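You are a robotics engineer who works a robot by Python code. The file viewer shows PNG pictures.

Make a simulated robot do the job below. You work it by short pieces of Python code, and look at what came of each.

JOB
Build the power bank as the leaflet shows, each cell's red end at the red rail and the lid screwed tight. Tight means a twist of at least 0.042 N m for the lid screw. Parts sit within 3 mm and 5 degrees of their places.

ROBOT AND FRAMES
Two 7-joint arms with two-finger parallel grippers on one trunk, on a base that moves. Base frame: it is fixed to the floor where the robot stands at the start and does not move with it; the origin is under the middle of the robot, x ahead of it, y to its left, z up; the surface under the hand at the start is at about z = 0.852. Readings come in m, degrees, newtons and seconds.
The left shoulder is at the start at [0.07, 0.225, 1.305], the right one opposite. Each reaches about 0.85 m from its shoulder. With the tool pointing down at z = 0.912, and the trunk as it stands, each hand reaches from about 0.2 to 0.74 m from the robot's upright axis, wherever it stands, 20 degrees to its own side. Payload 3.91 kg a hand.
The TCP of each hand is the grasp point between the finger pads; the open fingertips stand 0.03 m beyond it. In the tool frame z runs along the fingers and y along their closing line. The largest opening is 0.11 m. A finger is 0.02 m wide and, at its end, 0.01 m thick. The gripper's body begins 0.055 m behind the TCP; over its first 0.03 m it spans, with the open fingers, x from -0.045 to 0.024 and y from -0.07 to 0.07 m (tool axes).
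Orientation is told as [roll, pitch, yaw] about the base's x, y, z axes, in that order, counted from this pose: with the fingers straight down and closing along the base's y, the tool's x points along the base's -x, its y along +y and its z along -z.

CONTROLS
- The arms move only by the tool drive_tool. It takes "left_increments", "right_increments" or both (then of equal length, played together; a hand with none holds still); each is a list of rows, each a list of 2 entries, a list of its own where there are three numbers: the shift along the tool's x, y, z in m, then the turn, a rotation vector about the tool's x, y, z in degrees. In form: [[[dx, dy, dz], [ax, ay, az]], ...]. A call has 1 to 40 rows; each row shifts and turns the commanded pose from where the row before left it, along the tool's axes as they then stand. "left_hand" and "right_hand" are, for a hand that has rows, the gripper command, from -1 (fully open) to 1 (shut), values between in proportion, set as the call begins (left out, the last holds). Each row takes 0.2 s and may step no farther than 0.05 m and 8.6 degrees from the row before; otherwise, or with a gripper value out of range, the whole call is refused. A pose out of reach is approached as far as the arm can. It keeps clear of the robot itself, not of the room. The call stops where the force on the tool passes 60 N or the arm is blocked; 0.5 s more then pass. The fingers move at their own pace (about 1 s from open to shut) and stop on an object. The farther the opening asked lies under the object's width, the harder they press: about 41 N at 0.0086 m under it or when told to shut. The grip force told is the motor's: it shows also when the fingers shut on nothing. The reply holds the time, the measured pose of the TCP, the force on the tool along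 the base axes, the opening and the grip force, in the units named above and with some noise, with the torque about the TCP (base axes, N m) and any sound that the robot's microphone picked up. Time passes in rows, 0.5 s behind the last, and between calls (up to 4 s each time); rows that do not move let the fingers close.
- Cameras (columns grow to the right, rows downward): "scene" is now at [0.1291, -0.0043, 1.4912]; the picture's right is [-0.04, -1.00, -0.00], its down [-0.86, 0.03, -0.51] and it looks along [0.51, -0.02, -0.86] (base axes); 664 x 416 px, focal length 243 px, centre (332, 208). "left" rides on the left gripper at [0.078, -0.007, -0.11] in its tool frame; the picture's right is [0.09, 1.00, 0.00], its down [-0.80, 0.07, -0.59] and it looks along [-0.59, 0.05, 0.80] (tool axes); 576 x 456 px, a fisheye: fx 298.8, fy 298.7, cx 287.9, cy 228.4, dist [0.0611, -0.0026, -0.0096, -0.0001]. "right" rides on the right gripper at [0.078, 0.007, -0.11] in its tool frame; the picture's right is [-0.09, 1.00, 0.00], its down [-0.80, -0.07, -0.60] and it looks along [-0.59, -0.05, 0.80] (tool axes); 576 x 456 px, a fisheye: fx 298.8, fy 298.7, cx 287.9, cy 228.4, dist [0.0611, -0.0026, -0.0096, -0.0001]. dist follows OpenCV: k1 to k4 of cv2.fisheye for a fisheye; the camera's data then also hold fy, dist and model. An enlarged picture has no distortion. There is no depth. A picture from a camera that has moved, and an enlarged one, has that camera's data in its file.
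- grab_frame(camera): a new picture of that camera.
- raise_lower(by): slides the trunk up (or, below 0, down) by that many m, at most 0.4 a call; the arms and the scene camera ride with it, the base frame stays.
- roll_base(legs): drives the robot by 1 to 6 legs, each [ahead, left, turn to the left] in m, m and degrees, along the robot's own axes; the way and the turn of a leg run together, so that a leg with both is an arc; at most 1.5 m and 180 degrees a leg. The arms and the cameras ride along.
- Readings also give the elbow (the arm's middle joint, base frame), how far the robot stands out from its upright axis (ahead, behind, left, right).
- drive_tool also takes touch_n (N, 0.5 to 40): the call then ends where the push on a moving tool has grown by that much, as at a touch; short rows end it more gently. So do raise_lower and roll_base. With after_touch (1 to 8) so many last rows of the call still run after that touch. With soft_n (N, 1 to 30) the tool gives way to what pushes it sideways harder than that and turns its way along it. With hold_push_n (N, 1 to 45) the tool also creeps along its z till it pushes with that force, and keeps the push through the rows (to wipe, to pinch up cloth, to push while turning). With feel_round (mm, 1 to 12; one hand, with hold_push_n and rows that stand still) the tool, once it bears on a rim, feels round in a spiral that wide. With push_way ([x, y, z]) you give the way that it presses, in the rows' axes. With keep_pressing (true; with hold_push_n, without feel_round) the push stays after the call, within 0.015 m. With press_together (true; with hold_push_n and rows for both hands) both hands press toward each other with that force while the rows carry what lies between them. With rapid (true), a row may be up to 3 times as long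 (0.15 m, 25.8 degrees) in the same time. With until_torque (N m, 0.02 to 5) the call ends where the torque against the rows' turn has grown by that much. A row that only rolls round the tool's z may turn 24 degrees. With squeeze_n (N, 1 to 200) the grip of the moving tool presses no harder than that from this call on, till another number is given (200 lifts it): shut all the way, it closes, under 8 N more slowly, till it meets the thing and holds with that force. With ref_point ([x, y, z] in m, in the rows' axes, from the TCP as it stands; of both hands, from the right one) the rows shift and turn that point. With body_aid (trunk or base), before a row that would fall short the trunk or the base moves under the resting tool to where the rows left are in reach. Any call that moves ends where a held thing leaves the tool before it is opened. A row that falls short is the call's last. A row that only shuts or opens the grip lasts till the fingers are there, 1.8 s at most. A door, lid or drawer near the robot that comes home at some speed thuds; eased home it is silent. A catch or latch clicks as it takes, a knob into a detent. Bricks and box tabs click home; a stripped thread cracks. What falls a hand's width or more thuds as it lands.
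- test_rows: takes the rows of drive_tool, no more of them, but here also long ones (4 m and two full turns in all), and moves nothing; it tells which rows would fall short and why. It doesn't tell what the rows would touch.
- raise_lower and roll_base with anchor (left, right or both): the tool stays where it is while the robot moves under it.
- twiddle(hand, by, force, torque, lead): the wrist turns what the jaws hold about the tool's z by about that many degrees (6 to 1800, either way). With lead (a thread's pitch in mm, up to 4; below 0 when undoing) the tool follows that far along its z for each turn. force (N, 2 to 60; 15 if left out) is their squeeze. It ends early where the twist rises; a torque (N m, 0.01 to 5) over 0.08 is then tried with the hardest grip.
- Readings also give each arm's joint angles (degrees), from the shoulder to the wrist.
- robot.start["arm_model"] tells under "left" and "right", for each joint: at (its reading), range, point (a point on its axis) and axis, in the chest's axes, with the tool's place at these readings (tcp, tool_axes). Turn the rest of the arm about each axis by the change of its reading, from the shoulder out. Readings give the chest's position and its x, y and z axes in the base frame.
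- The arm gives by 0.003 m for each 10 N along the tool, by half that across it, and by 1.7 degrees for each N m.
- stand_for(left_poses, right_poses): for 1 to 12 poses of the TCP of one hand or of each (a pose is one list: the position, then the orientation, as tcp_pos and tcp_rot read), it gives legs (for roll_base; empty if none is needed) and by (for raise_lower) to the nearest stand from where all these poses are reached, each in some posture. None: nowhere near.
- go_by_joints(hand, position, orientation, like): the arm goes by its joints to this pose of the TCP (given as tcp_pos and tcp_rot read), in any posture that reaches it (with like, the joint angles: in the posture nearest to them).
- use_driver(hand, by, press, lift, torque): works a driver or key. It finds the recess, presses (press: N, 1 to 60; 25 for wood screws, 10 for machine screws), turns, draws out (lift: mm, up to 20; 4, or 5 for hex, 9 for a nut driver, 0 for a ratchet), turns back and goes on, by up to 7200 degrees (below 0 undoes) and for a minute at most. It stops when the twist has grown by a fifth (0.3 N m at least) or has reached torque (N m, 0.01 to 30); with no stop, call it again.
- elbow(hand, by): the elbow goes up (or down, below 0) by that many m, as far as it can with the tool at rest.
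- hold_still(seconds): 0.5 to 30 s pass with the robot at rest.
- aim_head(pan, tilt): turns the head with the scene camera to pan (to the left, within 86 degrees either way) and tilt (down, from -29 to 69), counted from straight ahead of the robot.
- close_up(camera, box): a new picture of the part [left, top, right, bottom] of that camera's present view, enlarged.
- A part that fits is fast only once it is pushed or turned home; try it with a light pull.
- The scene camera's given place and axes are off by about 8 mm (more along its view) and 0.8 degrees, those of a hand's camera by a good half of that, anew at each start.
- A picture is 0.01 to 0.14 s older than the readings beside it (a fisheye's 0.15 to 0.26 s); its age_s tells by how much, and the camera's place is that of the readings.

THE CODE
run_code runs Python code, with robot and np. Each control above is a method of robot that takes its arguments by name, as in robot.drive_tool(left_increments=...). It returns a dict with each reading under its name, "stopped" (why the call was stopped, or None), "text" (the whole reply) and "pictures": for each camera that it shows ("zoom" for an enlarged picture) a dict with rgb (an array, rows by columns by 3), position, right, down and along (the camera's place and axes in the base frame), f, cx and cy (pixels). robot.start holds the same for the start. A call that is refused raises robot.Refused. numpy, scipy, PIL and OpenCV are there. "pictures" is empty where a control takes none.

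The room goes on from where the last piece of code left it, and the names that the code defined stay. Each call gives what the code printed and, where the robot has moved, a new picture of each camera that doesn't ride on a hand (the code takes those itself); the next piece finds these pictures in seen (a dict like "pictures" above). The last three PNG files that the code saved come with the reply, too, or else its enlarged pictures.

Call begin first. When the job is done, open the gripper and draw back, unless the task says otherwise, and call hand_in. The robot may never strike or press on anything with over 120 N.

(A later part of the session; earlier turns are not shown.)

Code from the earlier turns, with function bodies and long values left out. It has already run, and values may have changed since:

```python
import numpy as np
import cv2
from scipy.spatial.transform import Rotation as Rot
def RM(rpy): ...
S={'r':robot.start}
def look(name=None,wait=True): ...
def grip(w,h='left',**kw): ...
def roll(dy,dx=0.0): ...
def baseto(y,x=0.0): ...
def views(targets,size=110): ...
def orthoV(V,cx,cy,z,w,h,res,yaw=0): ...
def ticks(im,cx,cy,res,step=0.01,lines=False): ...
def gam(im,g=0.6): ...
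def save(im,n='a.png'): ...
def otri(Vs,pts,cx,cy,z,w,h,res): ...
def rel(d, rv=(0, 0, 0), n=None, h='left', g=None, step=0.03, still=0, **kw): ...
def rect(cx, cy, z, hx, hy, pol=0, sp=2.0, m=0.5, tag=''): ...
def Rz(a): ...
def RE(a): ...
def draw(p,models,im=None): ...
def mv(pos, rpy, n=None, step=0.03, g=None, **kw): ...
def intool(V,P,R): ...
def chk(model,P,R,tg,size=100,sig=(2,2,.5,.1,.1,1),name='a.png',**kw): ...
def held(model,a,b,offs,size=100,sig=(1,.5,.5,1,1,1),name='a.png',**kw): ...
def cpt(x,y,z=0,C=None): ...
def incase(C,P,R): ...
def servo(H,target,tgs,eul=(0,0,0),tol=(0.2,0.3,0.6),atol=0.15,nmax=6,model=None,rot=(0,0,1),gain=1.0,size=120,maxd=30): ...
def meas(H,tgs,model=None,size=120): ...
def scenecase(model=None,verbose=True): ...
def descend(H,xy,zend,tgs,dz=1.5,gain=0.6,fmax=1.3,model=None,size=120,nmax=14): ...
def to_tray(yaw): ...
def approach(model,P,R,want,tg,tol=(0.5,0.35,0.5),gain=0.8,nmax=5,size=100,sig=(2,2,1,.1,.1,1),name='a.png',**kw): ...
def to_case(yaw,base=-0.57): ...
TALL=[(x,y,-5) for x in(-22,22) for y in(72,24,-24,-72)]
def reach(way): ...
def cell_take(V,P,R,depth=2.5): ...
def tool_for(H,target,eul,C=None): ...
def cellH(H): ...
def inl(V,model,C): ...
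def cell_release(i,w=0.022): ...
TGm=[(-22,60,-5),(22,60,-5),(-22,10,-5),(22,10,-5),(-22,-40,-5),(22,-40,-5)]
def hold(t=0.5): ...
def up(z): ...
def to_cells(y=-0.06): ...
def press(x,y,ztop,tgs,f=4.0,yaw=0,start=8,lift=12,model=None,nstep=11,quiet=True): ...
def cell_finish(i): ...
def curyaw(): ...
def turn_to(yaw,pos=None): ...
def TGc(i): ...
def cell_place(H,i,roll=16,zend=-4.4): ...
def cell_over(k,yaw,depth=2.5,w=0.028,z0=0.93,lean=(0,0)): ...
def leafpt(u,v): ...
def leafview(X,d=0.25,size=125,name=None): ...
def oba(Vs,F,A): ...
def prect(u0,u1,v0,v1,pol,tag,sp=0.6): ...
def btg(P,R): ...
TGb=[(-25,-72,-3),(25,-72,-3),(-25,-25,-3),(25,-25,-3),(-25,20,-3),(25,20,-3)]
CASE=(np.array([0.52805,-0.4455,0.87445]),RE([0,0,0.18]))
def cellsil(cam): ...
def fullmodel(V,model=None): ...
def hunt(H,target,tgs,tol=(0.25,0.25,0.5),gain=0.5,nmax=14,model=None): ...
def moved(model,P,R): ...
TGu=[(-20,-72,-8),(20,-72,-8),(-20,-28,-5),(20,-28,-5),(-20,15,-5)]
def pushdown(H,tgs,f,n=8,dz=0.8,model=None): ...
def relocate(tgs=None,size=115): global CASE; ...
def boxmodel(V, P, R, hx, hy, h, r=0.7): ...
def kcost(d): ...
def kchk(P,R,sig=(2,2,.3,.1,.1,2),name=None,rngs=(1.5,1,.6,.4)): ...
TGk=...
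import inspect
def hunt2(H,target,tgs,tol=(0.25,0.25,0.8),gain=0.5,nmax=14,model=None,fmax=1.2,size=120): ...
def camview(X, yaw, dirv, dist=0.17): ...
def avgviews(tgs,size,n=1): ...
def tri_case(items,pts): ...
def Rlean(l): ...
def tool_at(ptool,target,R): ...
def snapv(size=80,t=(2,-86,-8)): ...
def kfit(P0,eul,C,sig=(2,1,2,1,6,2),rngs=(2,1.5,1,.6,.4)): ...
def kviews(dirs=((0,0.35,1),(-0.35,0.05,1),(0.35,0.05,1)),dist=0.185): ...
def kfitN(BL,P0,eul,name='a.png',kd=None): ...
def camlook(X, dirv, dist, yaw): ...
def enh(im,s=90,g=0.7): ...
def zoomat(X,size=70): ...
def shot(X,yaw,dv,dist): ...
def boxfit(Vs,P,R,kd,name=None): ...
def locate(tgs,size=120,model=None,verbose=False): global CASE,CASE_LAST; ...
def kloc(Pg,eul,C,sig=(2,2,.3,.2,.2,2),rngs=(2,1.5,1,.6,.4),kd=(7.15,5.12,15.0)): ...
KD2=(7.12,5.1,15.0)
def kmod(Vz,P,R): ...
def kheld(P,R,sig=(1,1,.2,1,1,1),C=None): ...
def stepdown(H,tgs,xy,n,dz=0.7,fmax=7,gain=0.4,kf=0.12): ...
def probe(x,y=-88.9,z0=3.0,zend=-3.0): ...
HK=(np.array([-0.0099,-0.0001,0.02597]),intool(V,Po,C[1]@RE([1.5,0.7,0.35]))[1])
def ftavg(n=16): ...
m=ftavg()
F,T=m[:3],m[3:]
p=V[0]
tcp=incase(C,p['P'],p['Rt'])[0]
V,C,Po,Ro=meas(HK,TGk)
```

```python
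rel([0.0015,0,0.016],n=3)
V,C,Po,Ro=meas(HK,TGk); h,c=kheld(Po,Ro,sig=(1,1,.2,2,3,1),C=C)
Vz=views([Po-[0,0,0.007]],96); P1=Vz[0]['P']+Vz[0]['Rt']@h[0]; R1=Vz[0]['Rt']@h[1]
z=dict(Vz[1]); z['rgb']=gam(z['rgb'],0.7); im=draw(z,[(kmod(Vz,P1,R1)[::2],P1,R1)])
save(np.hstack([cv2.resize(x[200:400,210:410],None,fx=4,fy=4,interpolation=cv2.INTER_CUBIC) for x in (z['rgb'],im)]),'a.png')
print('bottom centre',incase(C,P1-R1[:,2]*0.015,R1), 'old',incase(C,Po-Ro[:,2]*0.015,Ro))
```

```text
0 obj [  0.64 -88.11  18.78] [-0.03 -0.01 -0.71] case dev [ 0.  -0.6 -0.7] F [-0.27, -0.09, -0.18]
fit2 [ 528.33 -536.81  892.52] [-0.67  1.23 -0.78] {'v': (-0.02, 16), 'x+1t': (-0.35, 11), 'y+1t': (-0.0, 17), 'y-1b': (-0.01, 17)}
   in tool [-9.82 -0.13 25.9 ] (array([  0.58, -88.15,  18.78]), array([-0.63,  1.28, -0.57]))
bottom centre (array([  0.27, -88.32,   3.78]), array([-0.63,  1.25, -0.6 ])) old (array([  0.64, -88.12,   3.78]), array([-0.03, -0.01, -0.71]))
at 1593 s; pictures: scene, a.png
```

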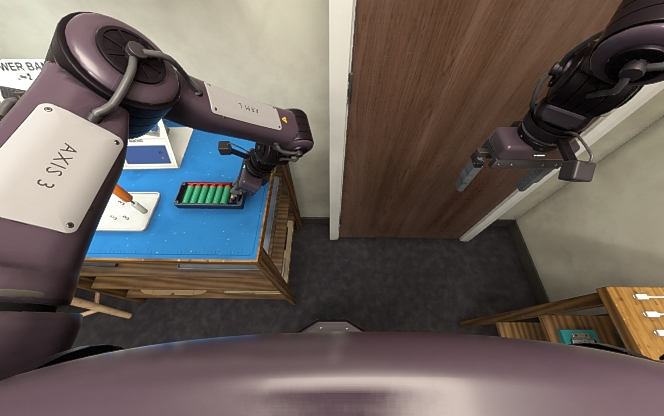

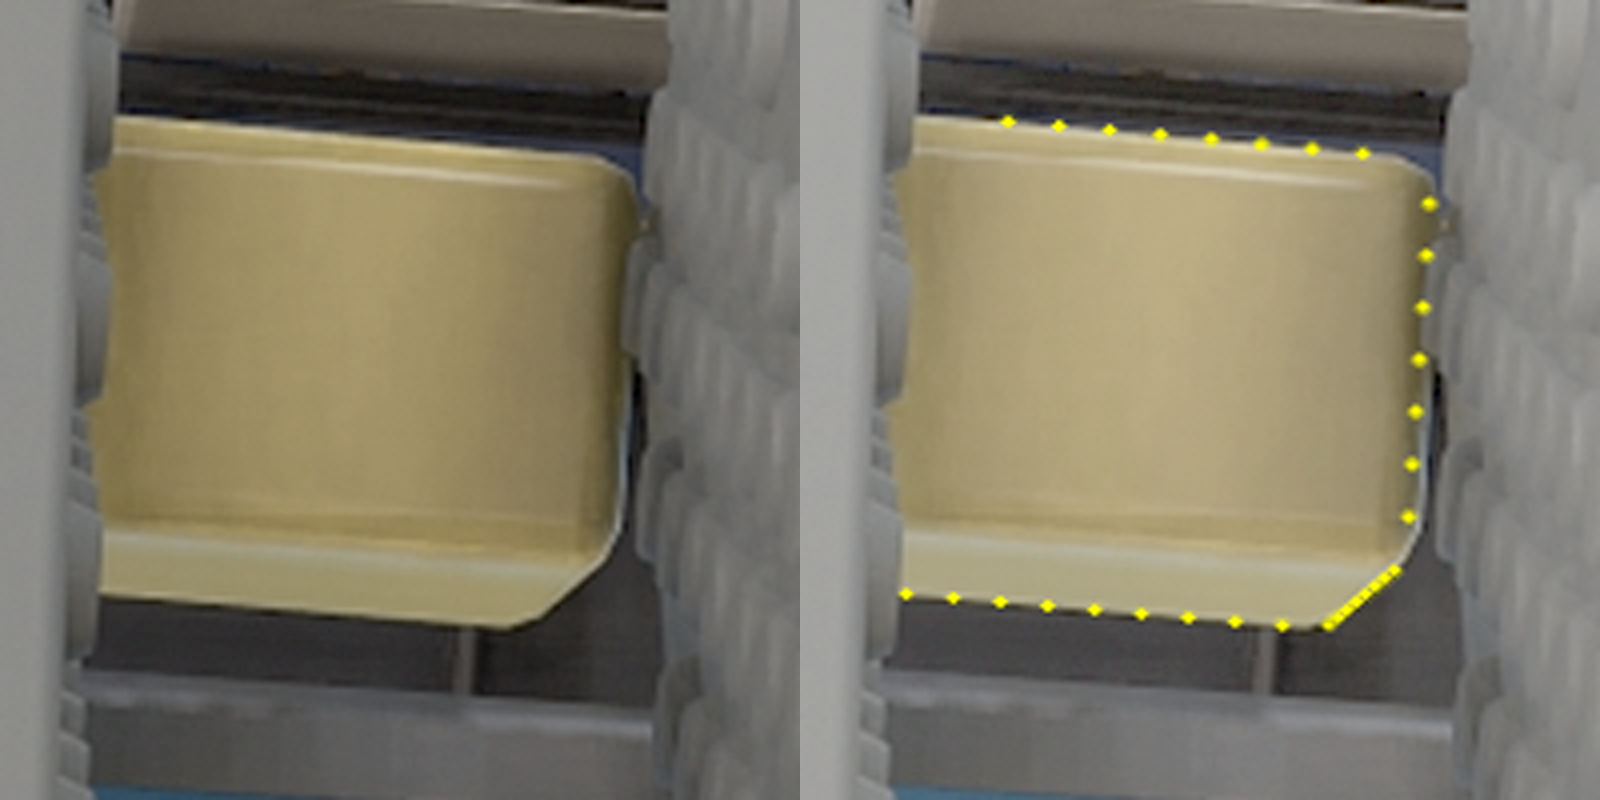

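```python
HK=(np.array([-0.00983,0.00005,0.02592]),intool(V,Po,C[1]@RE([-0.6,1.2,-0.65]))[1])
V,C,Po,Ro=servo(HK,(0.05,-89.0,17),TGk,rot=(1,1,1),gain=0.5,atol=0.3,nmax=2,tol=(0.6,0.6,2))
V,C,Po,Ro=descend(HK,(0.1,-88.9),3.0,TGk,dz=3,gain=0.5,fmax=1.1,nmax=14)
V,C,Po,Ro,ok=hunt2(HK,(0.1,-89.0,2.2),TGk,tol=(0.4,0.35,0.8),gain=0.45,nmax=16)
S['snap']=False
for i in range(16):
    V,C=locate(TGk); p=V[0]; Po,Ro=p['P']+p['Rt']@HK[0],p['Rt']@HK[1]; a,e=incase(C,Po,Ro); F=np.array(S['r']['left_mean force']); print(i,a,e,F)
    if S['snap'] or F[2]>8 or a[2]<-3.0: break
    ex=0.08-a[0]; dz=-0.8
    if a[2]<0.2 and a[2]>-2.2 and abs(ex)>0.3: dz=0.0 if a[2]>-1.2 else 0.4
    d=np.r_[np.clip(ex*0.5,-.4,.4),np.clip(0.15*F[1],-.4,.4) if a[2]<1 else np.clip((-89.0-a[1])*.4,-.3,.3),dz]
    r=rel(C[1]@d/1000)
    if 'snap' in r['text']: S['snap']=True
save(snapv(),'a.png')
```

```text
0 obj [  0.74 -88.21  18.86] [-0.6   1.21 -0.65] case dev [ 0.1 -0.3 -0.6] F [0.18, -0.2, 0.16]
1 obj [  0.56 -88.17  17.91] [ 0.04 -0.27 -0.18] case dev [ 0.2  0.2 -0. ] F [-0.02, 0.04, -0.02]
2 obj [  0.16 -89.1   18.77] [ 0.03 -0.19  0.39] case dev [ 0.5  0.7 -0.3] F [-0.09, -0.04, 0.05]
0 obj [  0.2  -89.1   18.89] [ 0.   -0.19  0.33] case dev [ 0.3  0.4 -0.3] F [0.33, -0.33, -0.2]
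1 obj [ -0.44 -89.12  15.83] [ 0.04 -0.16  0.36] case dev [ 0.1 -0.5  0.1] F [0.18, 0.09, 0.05]
2 obj [ -0.08 -89.16  13.02] [ 0.08 -0.18  0.38] case dev [-0.5  0.1 -0.1] F [-0.13, 0.37, -0.15]
3 obj [ -0.45 -88.63   9.91] [ 0.03 -0.21  0.39] case dev [ 0.1 -0.   0.1] F [0.11, 0.26, 0.21]
4 obj [ -0.24 -88.72   7.07] [ 0.1  -0.15  0.36] case dev [-0.1  0.3  0.5] F [0.25, -0.35, 0.33]
5 obj [  0.07 -88.69   3.55] [-0.01 -0.15  0.3 ] case dev [-0.5 -0.5 -0.1] F [0.0, -0.35, 0.01]
6 obj [  0.44 -89.69   3.  ] [ 0.01 -0.19  0.32] case dev [-0.1 -0.4  0.7] F [0.09, 0.01, 0.43]
0 [  0.46 -89.69   3.  ] [ 0.01 -0.19  0.32] [0.04 0.43 0.  ]
1 [ -0.29 -89.27   2.12] [-0.02 -0.12  0.34] [ 0.21 -0.83  0.32]
0 [ -0.29 -89.26   2.17] [-0.03 -0.12  0.29] [-0.24 -1.47 -0.04]
1 [  0.47 -89.26   1.48] [ 0.09 -0.15  0.33] [-0.12 -0.28  0.71]
2 [  0.69 -89.27   1.11] [ 0.12 -0.15  0.32] [ 0.01 -0.1   1.34]
3 [  0.91 -89.34   0.44] [ 0.13 -0.17  0.31] [-0.68  0.54  2.3 ]
4 [  0.68 -89.36   0.32] [ 0.19 -0.3   0.29] [1.4  0.8  2.01]
5 [  0.14 -89.34  -0.83] [ 0.14 -0.25  0.31] [ 0.53 -0.6   4.47]
6 [  0.16 -89.33  -0.85] [ 0.14 -0.24  0.33] [ 0.66 -0.91  4.51]
7 [ -0.03 -89.28  -1.71] [ 0.21 -0.22  0.36] [ 1.37 -1.1   5.78]
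8 [ -0.32 -89.28  -2.28] [ 0.16 -0.31  0.34] [ 1.32 -0.56  5.57]
  >> heard: snap
9 [ -0.38 -89.2   -4.46] [ 0.15 -0.05  0.36] [ 0.74 -1.11  4.85]
at 1614 s; pictures: scene, a.png
```

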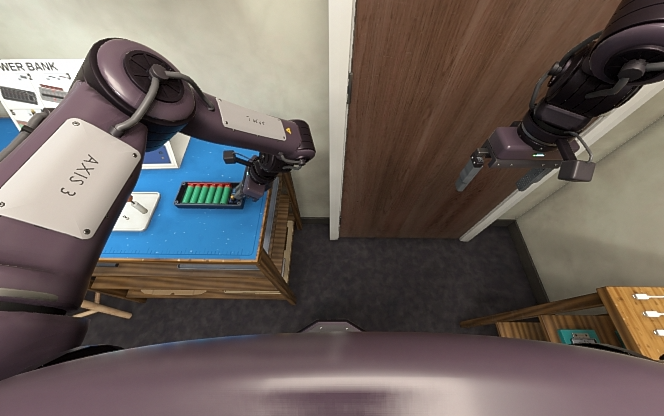

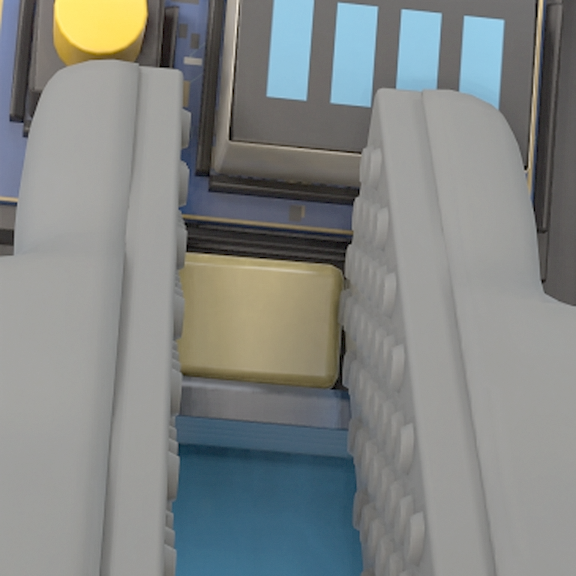

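```python
for i in range(4):
    rel([0.0001,-0.0001,-0.0007]); V,C,Po,Ro=meas(HK,TGk); a=incase(C,Po,Ro)[0]
    if S['r']['left_mean force'][2]>8 or a[2]<-5.5: break
rel([0,0,0.001]); hold(0.5); print(S['r']['left_mean force'])
grip(0.019); hold(0.5); rel([0,-0.001,0.03],n=5); grip(0.09)
mv(cpt(0,-105,75),Rlean(0))
BL5=kviews(); P1,R1=kfitN(BL5,(0,-89,-5.4),(0,0,0),kd=KD2)
```

```text
0 obj [ -0.37 -89.19  -4.48] [ 0.16 -0.04  0.38] case dev [-0.1  0.2 -0.1] F [0.01, -0.78, 4.74]
0 obj [ -0.31 -89.18  -5.12] [0.39 0.01 0.43] case dev [ 0.2 -0.1  0.2] F [-1.57, -0.06, 7.72]
0 obj [ -0.34 -89.17  -5.09] [ 0.28 -0.03  0.36] case dev [-0.1 -0.1  0.1] F [0.13, -0.54, 8.28]
[0.39, 0.01, 5.81]
fit2 [ -0.41 -88.7   -5.03] [-4.62 -2.93  1.47] {'v': (0.04, 92), 'x+1t': (-0.09, 26), 'x-1b': (-0.13, 13), 'x-1t': (0.17, 26), 'y+1b': (0.08, 48), 'y-1t': (0.06, 60)}
fit2 [ -0.43 -88.48  -4.46] [-3.44 -2.12  0.13] {'v': (-0.04, 74), 'x+1t': (0.01, 26), 'x-1b': (-0.15, 13), 'x-1t': (0.02, 26), 'y+1b': (-0.0, 20), 'y+1t': (-0.45, 38), 'y-1t': (0.02, 58)}
fit2 [ -0.4  -88.4   -4.22] [-3.36 -1.84  0.11] {'v': (-0.0, 80), 'x+1b': (0.36, 1), 'x+1t': (-0.07, 25), 'x-1b': (-0.11, 13), 'x-1t': (0.02, 26), 'y+1b': (-0.02, 24), 'y+1t': (-0.01, 17), 'y-1t': (0.04, 60)}
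at 1631 s; pictures: scene, a.png
```

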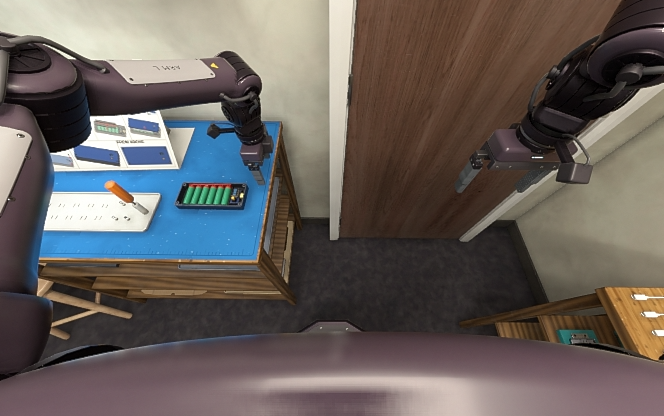

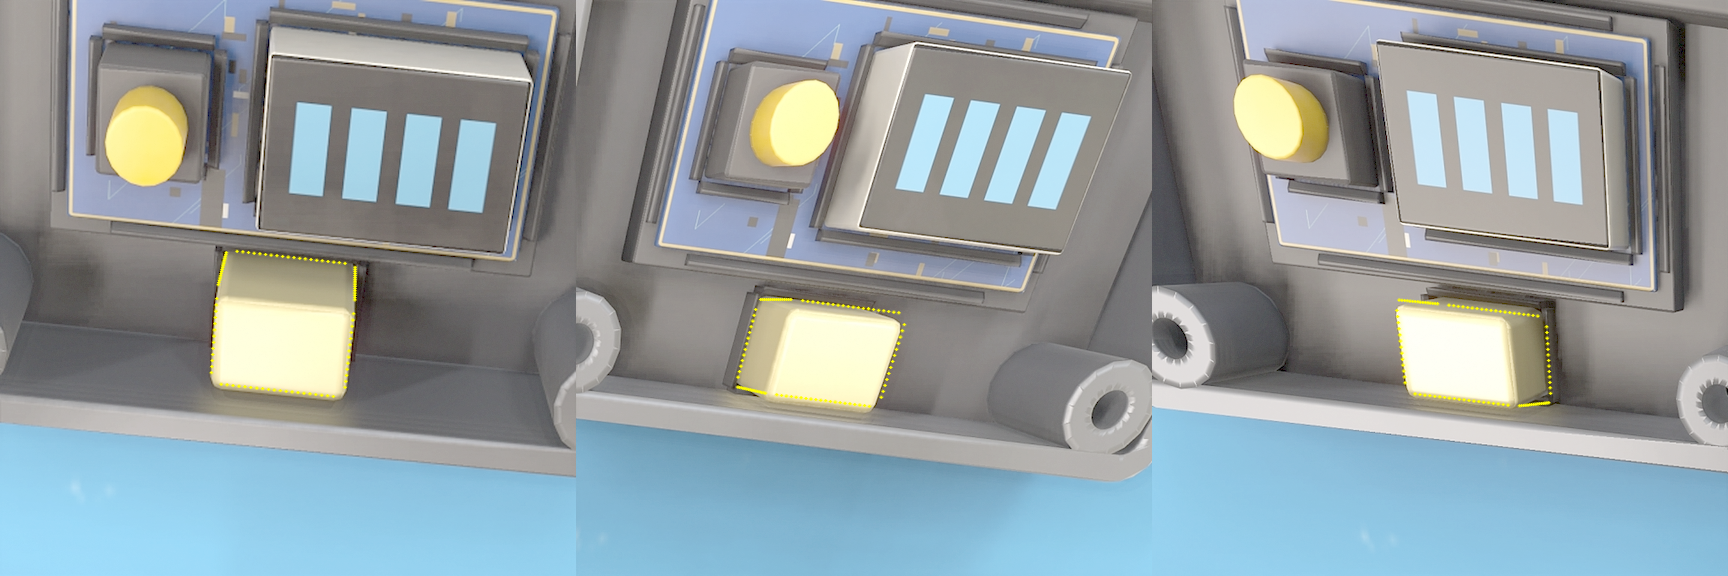

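```python
P1,R1=kfitN(BL5,(0,-89.1,-5.4),(0,0,0),kd=(7.12,5.1,11.3))
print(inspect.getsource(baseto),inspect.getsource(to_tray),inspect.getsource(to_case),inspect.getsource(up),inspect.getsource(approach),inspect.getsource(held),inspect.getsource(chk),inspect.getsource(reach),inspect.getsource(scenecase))
print(TALL,TGu,TGb,TGm)
```

```text
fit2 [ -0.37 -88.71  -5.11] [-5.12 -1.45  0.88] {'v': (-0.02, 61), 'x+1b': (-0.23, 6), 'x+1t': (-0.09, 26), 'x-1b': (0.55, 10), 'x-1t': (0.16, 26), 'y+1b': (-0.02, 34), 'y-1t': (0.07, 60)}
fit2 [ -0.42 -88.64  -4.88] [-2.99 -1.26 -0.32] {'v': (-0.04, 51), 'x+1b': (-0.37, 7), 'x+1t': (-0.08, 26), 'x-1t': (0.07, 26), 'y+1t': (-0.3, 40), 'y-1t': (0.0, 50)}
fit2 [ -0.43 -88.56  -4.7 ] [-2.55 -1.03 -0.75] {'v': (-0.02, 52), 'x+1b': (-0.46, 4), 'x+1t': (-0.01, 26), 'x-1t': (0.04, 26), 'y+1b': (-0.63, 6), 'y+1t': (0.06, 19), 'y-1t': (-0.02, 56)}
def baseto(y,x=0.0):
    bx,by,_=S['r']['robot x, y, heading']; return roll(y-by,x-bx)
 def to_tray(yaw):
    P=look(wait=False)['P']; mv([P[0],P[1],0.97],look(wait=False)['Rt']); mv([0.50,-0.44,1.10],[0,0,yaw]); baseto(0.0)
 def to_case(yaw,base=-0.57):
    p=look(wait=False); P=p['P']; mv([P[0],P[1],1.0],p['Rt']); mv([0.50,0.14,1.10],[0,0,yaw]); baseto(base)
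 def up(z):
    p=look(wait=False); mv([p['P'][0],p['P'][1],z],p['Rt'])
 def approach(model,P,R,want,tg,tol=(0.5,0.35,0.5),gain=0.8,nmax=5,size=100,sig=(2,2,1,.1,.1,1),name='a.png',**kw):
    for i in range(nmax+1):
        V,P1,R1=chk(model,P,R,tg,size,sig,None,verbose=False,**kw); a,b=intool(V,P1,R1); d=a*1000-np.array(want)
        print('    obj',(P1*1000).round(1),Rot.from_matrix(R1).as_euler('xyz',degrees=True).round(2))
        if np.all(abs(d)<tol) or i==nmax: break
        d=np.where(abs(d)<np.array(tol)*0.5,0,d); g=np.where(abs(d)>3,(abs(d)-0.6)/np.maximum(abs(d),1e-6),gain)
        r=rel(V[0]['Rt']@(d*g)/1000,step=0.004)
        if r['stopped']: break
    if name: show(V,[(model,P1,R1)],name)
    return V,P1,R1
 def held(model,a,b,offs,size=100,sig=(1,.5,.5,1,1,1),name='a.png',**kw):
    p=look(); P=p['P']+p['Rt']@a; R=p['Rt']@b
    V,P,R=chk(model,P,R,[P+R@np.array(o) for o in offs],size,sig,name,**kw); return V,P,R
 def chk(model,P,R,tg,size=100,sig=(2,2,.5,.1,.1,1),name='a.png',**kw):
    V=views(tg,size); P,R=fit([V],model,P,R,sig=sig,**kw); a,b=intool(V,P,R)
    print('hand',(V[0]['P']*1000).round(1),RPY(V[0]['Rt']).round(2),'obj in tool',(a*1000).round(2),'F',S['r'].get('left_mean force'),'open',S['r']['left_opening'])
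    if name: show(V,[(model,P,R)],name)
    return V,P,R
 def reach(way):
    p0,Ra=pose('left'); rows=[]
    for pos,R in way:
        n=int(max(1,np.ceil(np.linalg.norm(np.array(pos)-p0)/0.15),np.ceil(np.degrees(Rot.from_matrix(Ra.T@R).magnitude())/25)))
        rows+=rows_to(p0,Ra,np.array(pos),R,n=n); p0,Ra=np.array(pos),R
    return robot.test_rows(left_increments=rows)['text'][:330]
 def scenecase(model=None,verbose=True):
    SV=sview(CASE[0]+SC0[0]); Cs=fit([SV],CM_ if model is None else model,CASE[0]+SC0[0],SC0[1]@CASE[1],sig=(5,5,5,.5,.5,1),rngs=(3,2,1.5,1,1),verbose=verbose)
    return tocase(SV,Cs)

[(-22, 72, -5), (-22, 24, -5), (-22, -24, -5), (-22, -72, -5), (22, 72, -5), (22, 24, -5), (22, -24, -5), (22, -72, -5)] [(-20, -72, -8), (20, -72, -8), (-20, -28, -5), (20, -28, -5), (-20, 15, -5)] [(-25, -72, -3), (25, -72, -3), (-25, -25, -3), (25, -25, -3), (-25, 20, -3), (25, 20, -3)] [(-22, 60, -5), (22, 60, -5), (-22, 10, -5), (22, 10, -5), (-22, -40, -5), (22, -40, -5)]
at 1631 s; pictures: a.png
```

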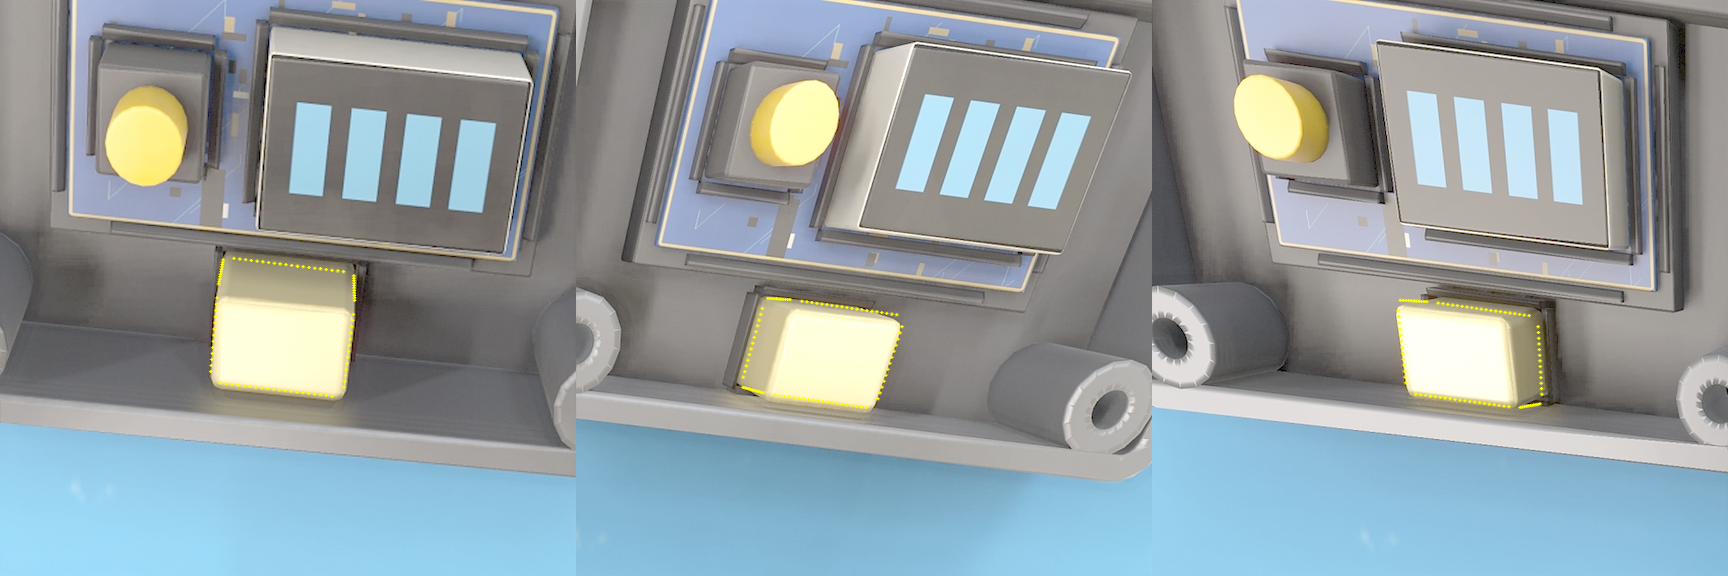

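```python
IT=[(b[2][1],b[1]) for b in BL5]
T=tri_case(IT,{'n+':[(217,296),(211,309),(244,306)],'f+':[(352,307),(325,318),(356,315)],'f-':[(346,401),(295,412),(364,406)],'n-':[(211,388),(183,403),(256,396)]})
print(np.mean(list(T.values()),0))
# view the leaflet from the hand camera
up(0.99); P,R=cpt(-20,-60,130),None
turn_to(0,[0.50,-0.46,1.02]); 
p=look('a.png')
```

```text
n+ [ -7.42 -84.49  -5.38] [0.19, 0.17, 0.22]
f+ [  6.22 -83.97  -4.83] [0.19, 0.15, 0.22]
f- [  6.45 -93.76  -4.52] [0.44, 0.34, 0.39]
n- [ -7.44 -94.24  -5.53] [0.27, 0.34, 0.42]
[ -0.5453 -89.1138  -5.0651]
at 1637 s; pictures: scene, a.png
```

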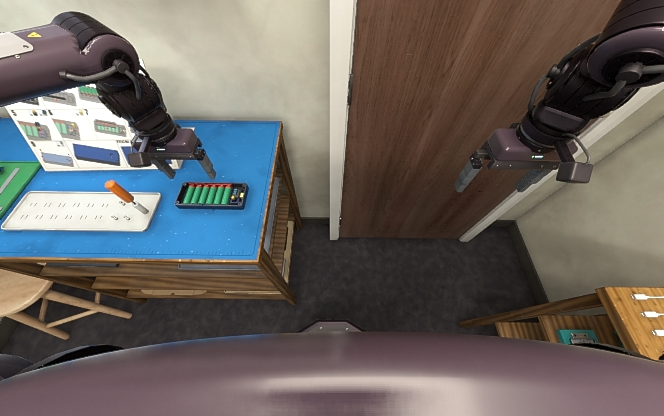

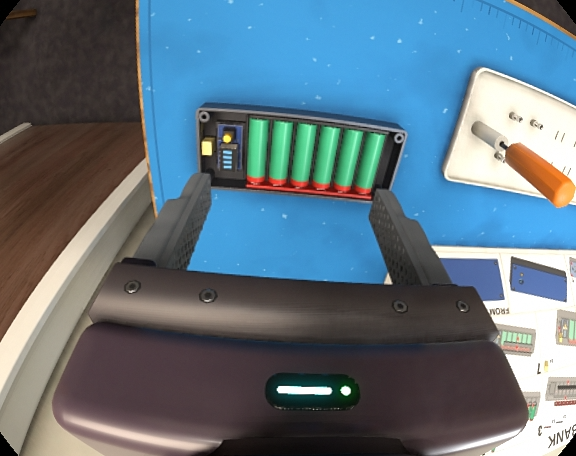

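```python
grip(0.03); w=S['r']['left_opening']
R0=CASE[1]@RM([0,0,0]); HF=(np.array([0,w/2+0.005,0.030]),RM([0,0,0]).T)
TGe=[(-22,-72,-5),(22,-72,-5),(-22,-28,-5),(22,-28,-5),(-22,15,-5)]
mv(tool_at(HF[0]*1000,(2,-87,25),R0),R0)
V,C,Po,Ro=servo(HF,(2,-87,10),TGe,rot=(1,1,1),gain=0.8,atol=0.4,tol=(0.7,0.5,1.5),nmax=3)
V,C,Po,Ro=descend(HF,(2,-87),-3.0,TGe,dz=2.5,gain=0.5,fmax=1.1,nmax=8)
for i in range(10):
    rel([0,0,-0.0008]); V,C,Po,Ro=meas(HF,TGe)
    if S['r']['left_mean force'][2]>8: break
rel([0,0,0.03],n=5); grip(0.09)
P,R=camview(cpt(0,-88,-10),-90,(0,0.35,1),0.2); turn_to(-90,P)
BL5=kviews(); save(np.hstack([gam(b[2][1]['rgb'],0.8) for b in BL5]),'a.png')
```

```text
0 obj [  2.87 -89.51  22.83] [0.14 0.02 0.22] case dev [-0.4 -0.1  0.7] F [-0.07, -0.3, 0.27]
1 obj [  2.11 -86.61  13.55] [0.14 0.02 0.23] case dev [0.5 1.  0.3] F [-0.1, 0.09, -0.11]
2 obj [  1.7  -86.4   10.71] [0.13 0.05 0.22] case dev [ 0.2 -0.1  0.4] F [0.06, 0.17, -0.01]
3 obj [  1.68 -86.44  10.83] [0.1  0.05 0.21] case dev [ 0.1 -0.1  0.4] F [0.16, -0.16, -0.13]
0 obj [  1.68 -86.41  10.82] [0.1  0.05 0.22] case dev [ 0.1 -0.1  0.3] F [0.09, 0.35, -0.18]
1 obj [  1.96 -86.67   8.58] [0.11 0.03 0.21] case dev [ 0.3  0.3 -0.2] F [-0.41, -0.16, 0.06]
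2 obj [  2.35 -87.03   6.37] [0.12 0.05 0.24] case dev [-0.1 -0.4 -0.3] F [0.05, -0.12, 0.24]
3 obj [  2.51 -87.35   3.38] [ 0.17 -0.02  0.24] case dev [-0.1 -0.1 -0.7] F [0.17, 0.31, 0.02]
4 obj [  1.86 -87.04  -0.3 ] [0.13 0.05 0.23] case dev [-0.1  0.3  0.3] F [-0.14, -0.37, -0.08]
5 obj [  2.22 -87.49  -2.46] [0.16 0.03 0.23] case dev [-0.3  0.6  0. ] F [0.06, -0.2, -0.33]
6 obj [  2.33 -87.42  -2.54] [ 0.19 -0.03  0.23] case dev [-0.8  0.  -1.2] F [-0.35, 0.3, 0.05]
7 obj [  1.43 -87.68  -3.17] [0.14 0.03 0.24] case dev [ 0.   0.2 -0.4] F [0.38, 0.23, 0.54]
0 obj [  1.48 -87.7   -3.15] [0.14 0.03 0.24] case dev [-0.   0.1 -0.4] F [0.49, -0.07, 0.17]
0 obj [  1.53 -88.07  -3.81] [0.13 0.09 0.22] case dev [0.6 0.5 0.9] F [-0.14, 0.17, 0.3]
0 obj [  1.49 -87.75  -4.12] [ 0.19 -0.01  0.24] case dev [0.4 0.3 0.8] F [1.14, 0.82, 2.07]
0 obj [  1.74 -87.75  -4.33] [0.27 0.02 0.21] case dev [ 0.4 -0.6  0.4] F [0.87, 0.68, 1.64]
0 obj [  2.06 -87.62  -4.72] [0.37 0.04 0.25] case dev [-0.2 -0.7 -0.1] F [0.26, 1.29, 3.96]
0 obj [  1.95 -87.41  -5.01] [ 0.34 -0.03  0.21] case dev [-0.4 -0.3 -0.1] F [1.26, 0.26, 5.09]
0 obj [  1.89 -87.36  -5.14] [ 0.33 -0.07  0.21] case dev [-0.4  0.1  0.2] F [0.74, -0.02, 8.25]
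at 1670 s; pictures: scene, a.png
```

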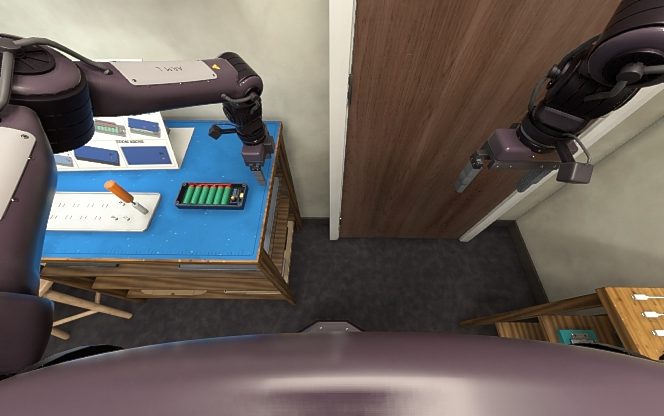

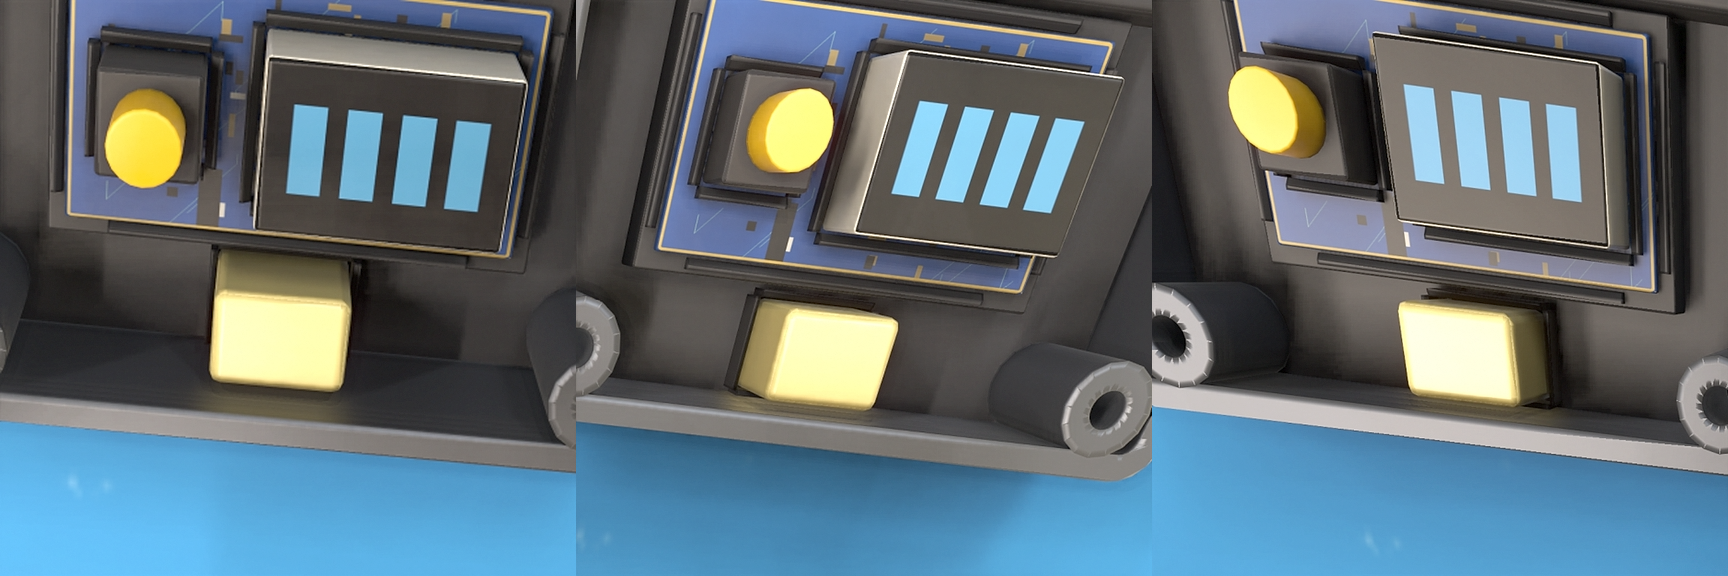

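```python
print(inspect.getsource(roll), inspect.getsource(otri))
up(1.0); grip(0.04); mv([0.50,-0.50,1.10],[0,0,-90]); baseto(0.0)
print(S['r']['robot x, y, heading'],S['r']['left_tcp_pos'])
mv([0.50,0.19,0.96],[0,0,-90]); hold(1.0)
V=views([[0.483,0.26,0.865],[0.483,0.21,0.865],[0.483,0.16,0.865],[0.53,0.2,0.865],[0.60,0.2,0.865]],130); VS1=V
save(V[0]['rgb'],'a.png'); save(ticks(orthoV(V,0.53,0.21,0.8655,0.17,0.22,0.0002),0.53,0.21,0.0002),'b.png')
```

```text
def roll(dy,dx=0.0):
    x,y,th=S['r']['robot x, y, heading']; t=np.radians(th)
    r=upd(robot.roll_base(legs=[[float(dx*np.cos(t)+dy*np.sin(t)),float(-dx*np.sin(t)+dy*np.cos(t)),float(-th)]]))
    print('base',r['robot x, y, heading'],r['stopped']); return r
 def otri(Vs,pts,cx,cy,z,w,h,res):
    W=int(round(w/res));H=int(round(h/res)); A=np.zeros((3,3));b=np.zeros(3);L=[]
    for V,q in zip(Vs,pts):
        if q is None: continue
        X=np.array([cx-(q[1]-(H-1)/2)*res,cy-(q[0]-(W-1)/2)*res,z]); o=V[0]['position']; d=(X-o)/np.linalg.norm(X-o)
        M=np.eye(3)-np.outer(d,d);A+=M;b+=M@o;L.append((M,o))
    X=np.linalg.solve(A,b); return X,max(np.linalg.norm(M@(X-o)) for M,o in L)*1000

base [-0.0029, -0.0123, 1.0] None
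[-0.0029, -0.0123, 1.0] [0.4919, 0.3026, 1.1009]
at 1685 s; pictures: scene, a.png, b.png
```

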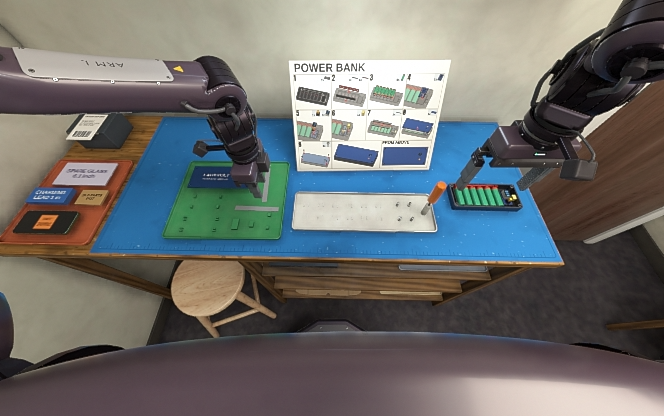

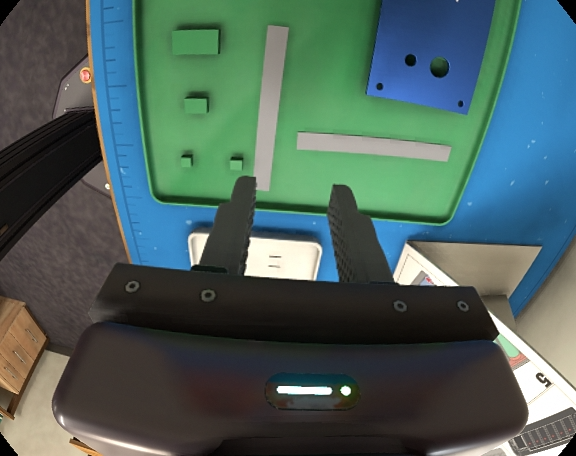

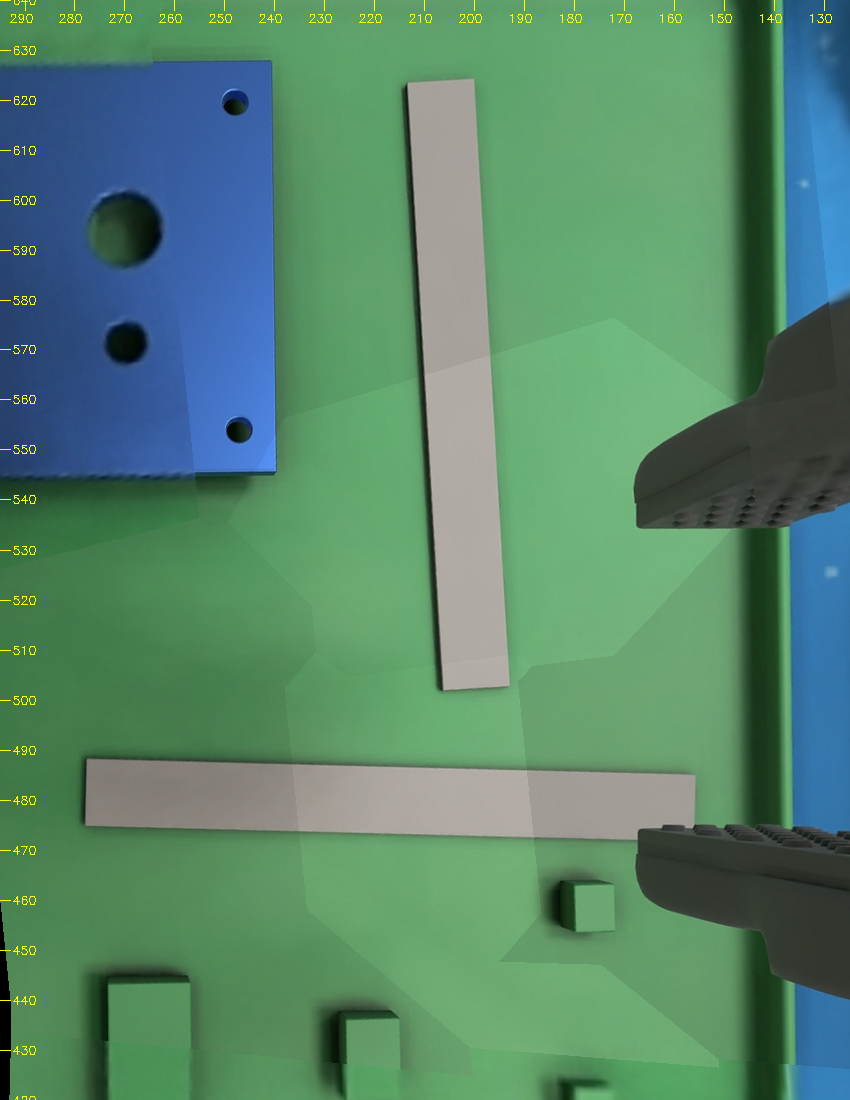

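```python
grip(0.1)
TS=[[0.483,0.27,0.862],[0.483,0.215,0.862],[0.483,0.16,0.862],[0.51,0.2,0.862],[0.565,0.2,0.862],[0.615,0.21,0.862],[0.555,0.255,0.865],[0.615,0.255,0.865]]
VS=[]
for pos in ([0.545,0.13,0.955],[0.43,0.15,0.955],[0.54,0.27,0.955]):
    mv(pos,[0,0,-90]); hold(1.0); VS.append(views(TS,110))
A=(0.55,0.215,0.862,0.16,0.18,0.00026)
save(np.hstack([orthoV(V,*A) for V in VS]),'b.png'); print(orthoV(VS[0],*A).shape)
```

```text
(692, 615, 3)
at 1695 s; pictures: scene, b.png
```

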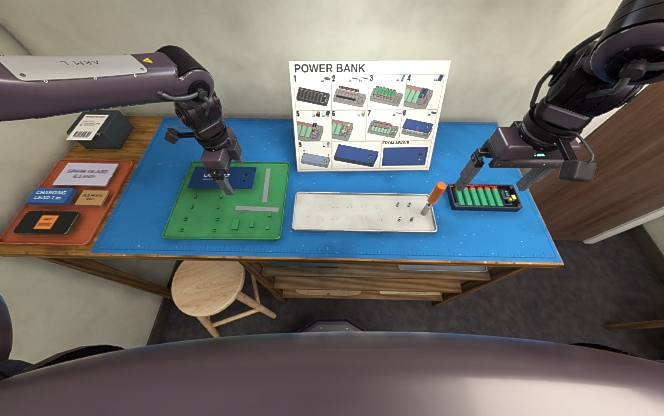

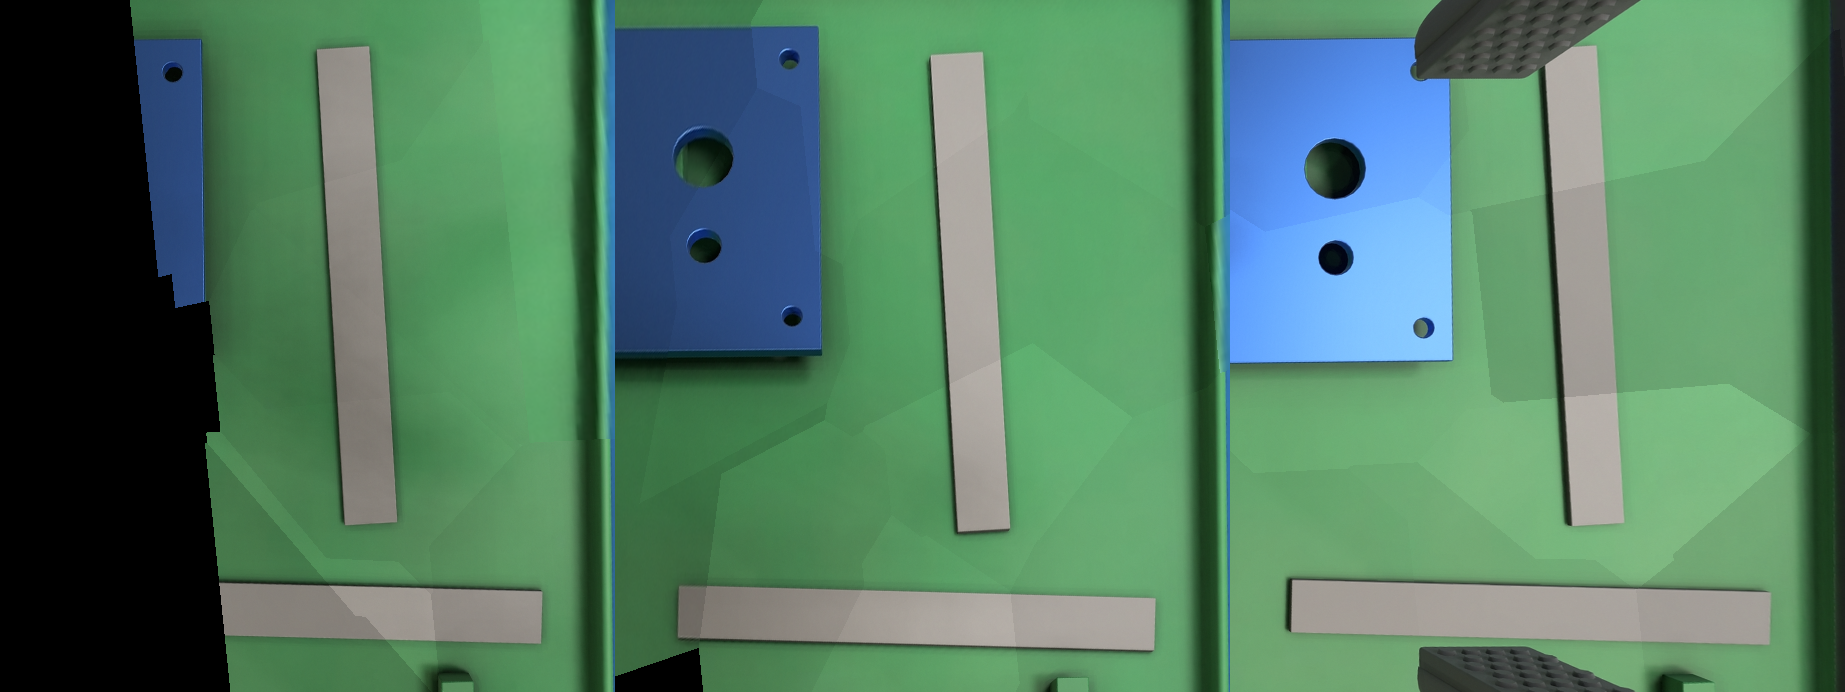

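```python
F={'Bfl':[(317,49),(316,55),None],'Bfr':[(369,46),(367,52),(366,46)],'Bnl':[(345,524),(343,531),(342,525)],'Bnr':[(397,521),(394,528),(393,522)],
'Arf':[(542,591),(540,599),(540,592)],'Arn':[(541,643),(539,651),(539,644)],'Alf':[None,(64,586),(62,580)],'Aln':[None,(63,638),(61,631)],
'hf':[(173,72),(174,59),(191,71)],'hn':[None,(177,316),(194,328)],'big':[None,(88,157),(105,169)],'small':[None,(89,246),(106,258)],'cf':[(201,40),(203,27),None],'cn':[None,(206,350),(222,360)]}
X,VSb=oba(VS,F,A)
for a,b in (('Bfr','Bnr'),('Bfl','Bnl'),('Bnl','Bnr'),('Arf','Alf'),('Arf','Arn'),('hf','hn'),('cf','cn')): print(a,b,(np.linalg.norm(X[a]-X[b])*1000).round(2))
ims=[]
for V,c in ((VSb[1],X['Bnl']),(VSb[2],X['Alf']),(VSb[2],X['Bnl'])):
    ims.append(gam(orthoV(V,c[0],c[1],c[2],0.03,0.03,0.00005),0.7))
save(np.hstack(ims),'a.png')
```

```text
Bfl [627.7  212.31 860.15] 0.09
Bfr [628.53 198.79 860.07] 0.08
Bnl [502.95 205.04 859.82] 0.04
Bnr [503.74 191.5  859.67] 0.19
Arf [485.26 153.16 859.7 ] 0.08
Arn [471.59 153.42 859.69] 0.08
Alf [488.52 278.38 859.5 ] 0.04
Aln [474.98 278.63 859.23] 0.04
hf [618.42 248.79 868.27] 0.06
hn [553.72 248.05 868.2 ] 0.03
big [593.76 270.48 868.25] 0.01
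small [571.36 270.22 868.21] 0.0
cf [626.38 241.59 868.45] 0.07
cn [545.64 240.71 867.53] 0.05
Bfr Bnr 125.0
Bfl Bnl 124.97
Bnl Bnr 13.56
Arf Alf 125.26
Arf Arn 13.67
hf hn 64.71
cf cn 80.75
at 1695 s; pictures: a.png
```

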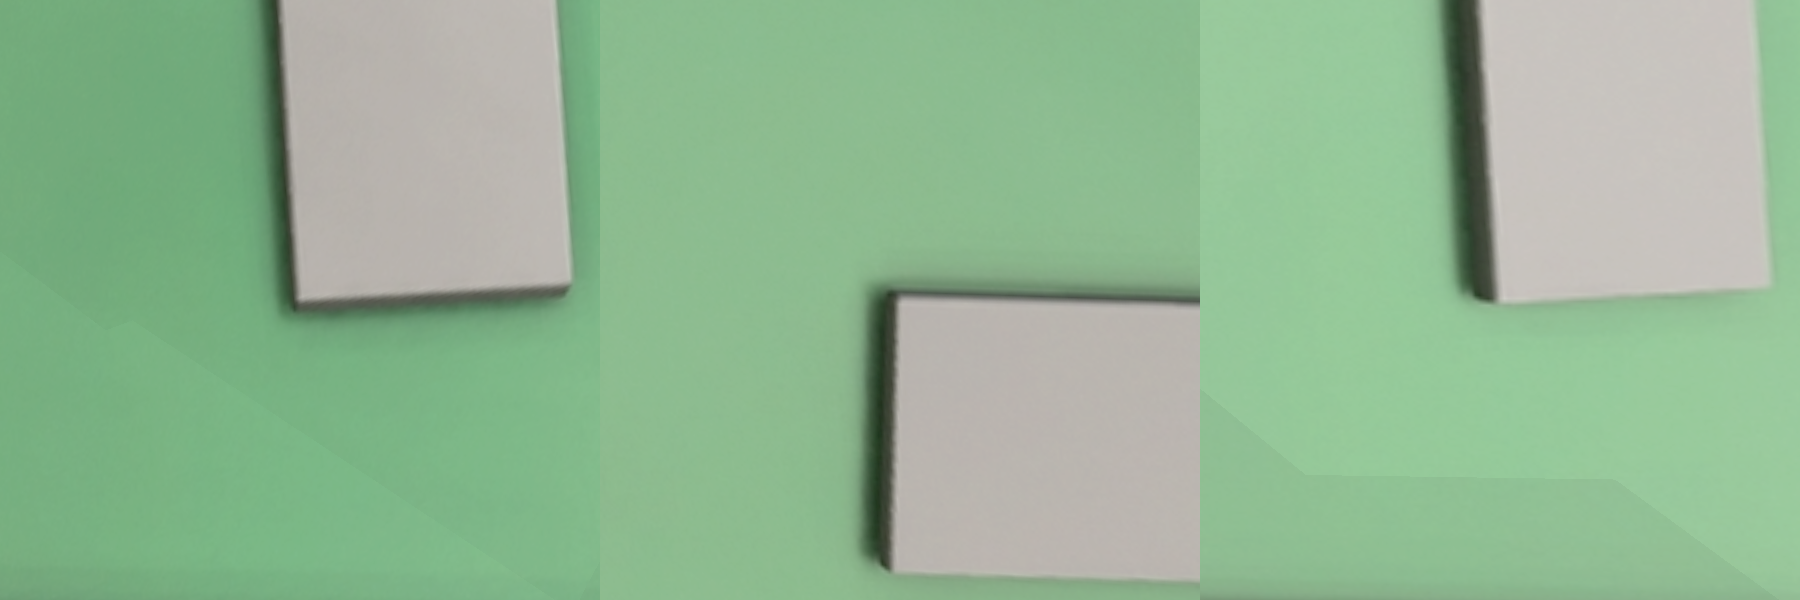

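```python
SM=rect(0,0,0,6.87,63.2,1,2.0,1.0)
PS=np.array([0.5657,0.2019,0.8575]); RS=Rz(93.35)
grip(0.022)
turn_to(3.35,[0.5657,0.2019,0.94])
mv([0.5657,0.2019,0.91],[0,0,3.35])
def stg(P,R): return [P+R@np.array([0,y,0]) for y in (0.055,0.02,-0.015,-0.05)]
V,PS,RS=approach(SM,PS,RS,(0,0,42),stg(PS,RS),size=110,sig=(3,3,2,.2,.2,1),rngs=(3,2,1,.6,.4),tags=True,tol=(0.7,0.4,1))
print(intool(V,PS,RS)[0]*1000,Rot.from_matrix(intool(V,PS,RS)[1]).as_euler('xyz',degrees=True))
```

```text
{'+x': (-0.0, 63), '+y': (-0.01, 6), '-x': (-0.01, 63), '-y': (1.11, 6)}
hand [566.1 202.5 909.1] [-0.16 -0.49  3.36] obj in tool [ 1.34 -1.4  49.65] F [0.24, -0.06, 0.57] open 0.0218
    obj [565.2 200.8 859.4] [ 0.   -0.   93.34]
{'+x': (-0.0, 63), '+y': (0.0, 6), '-x': (-0.01, 63), '-y': (1.12, 6)}
hand [565.3 201.3 902. ] [-0.12 -0.48  3.34] obj in tool [-0.05 -0.08 42.04] F [-0.39, 0.12, -0.09] open 0.0218
    obj [565.6 201.1 860. ] [ 0.01 -0.   93.32]
[-0.0496 -0.0833 42.0354] [-179.643     0.176    89.8322]
at 1705 s; pictures: scene, a.png
```

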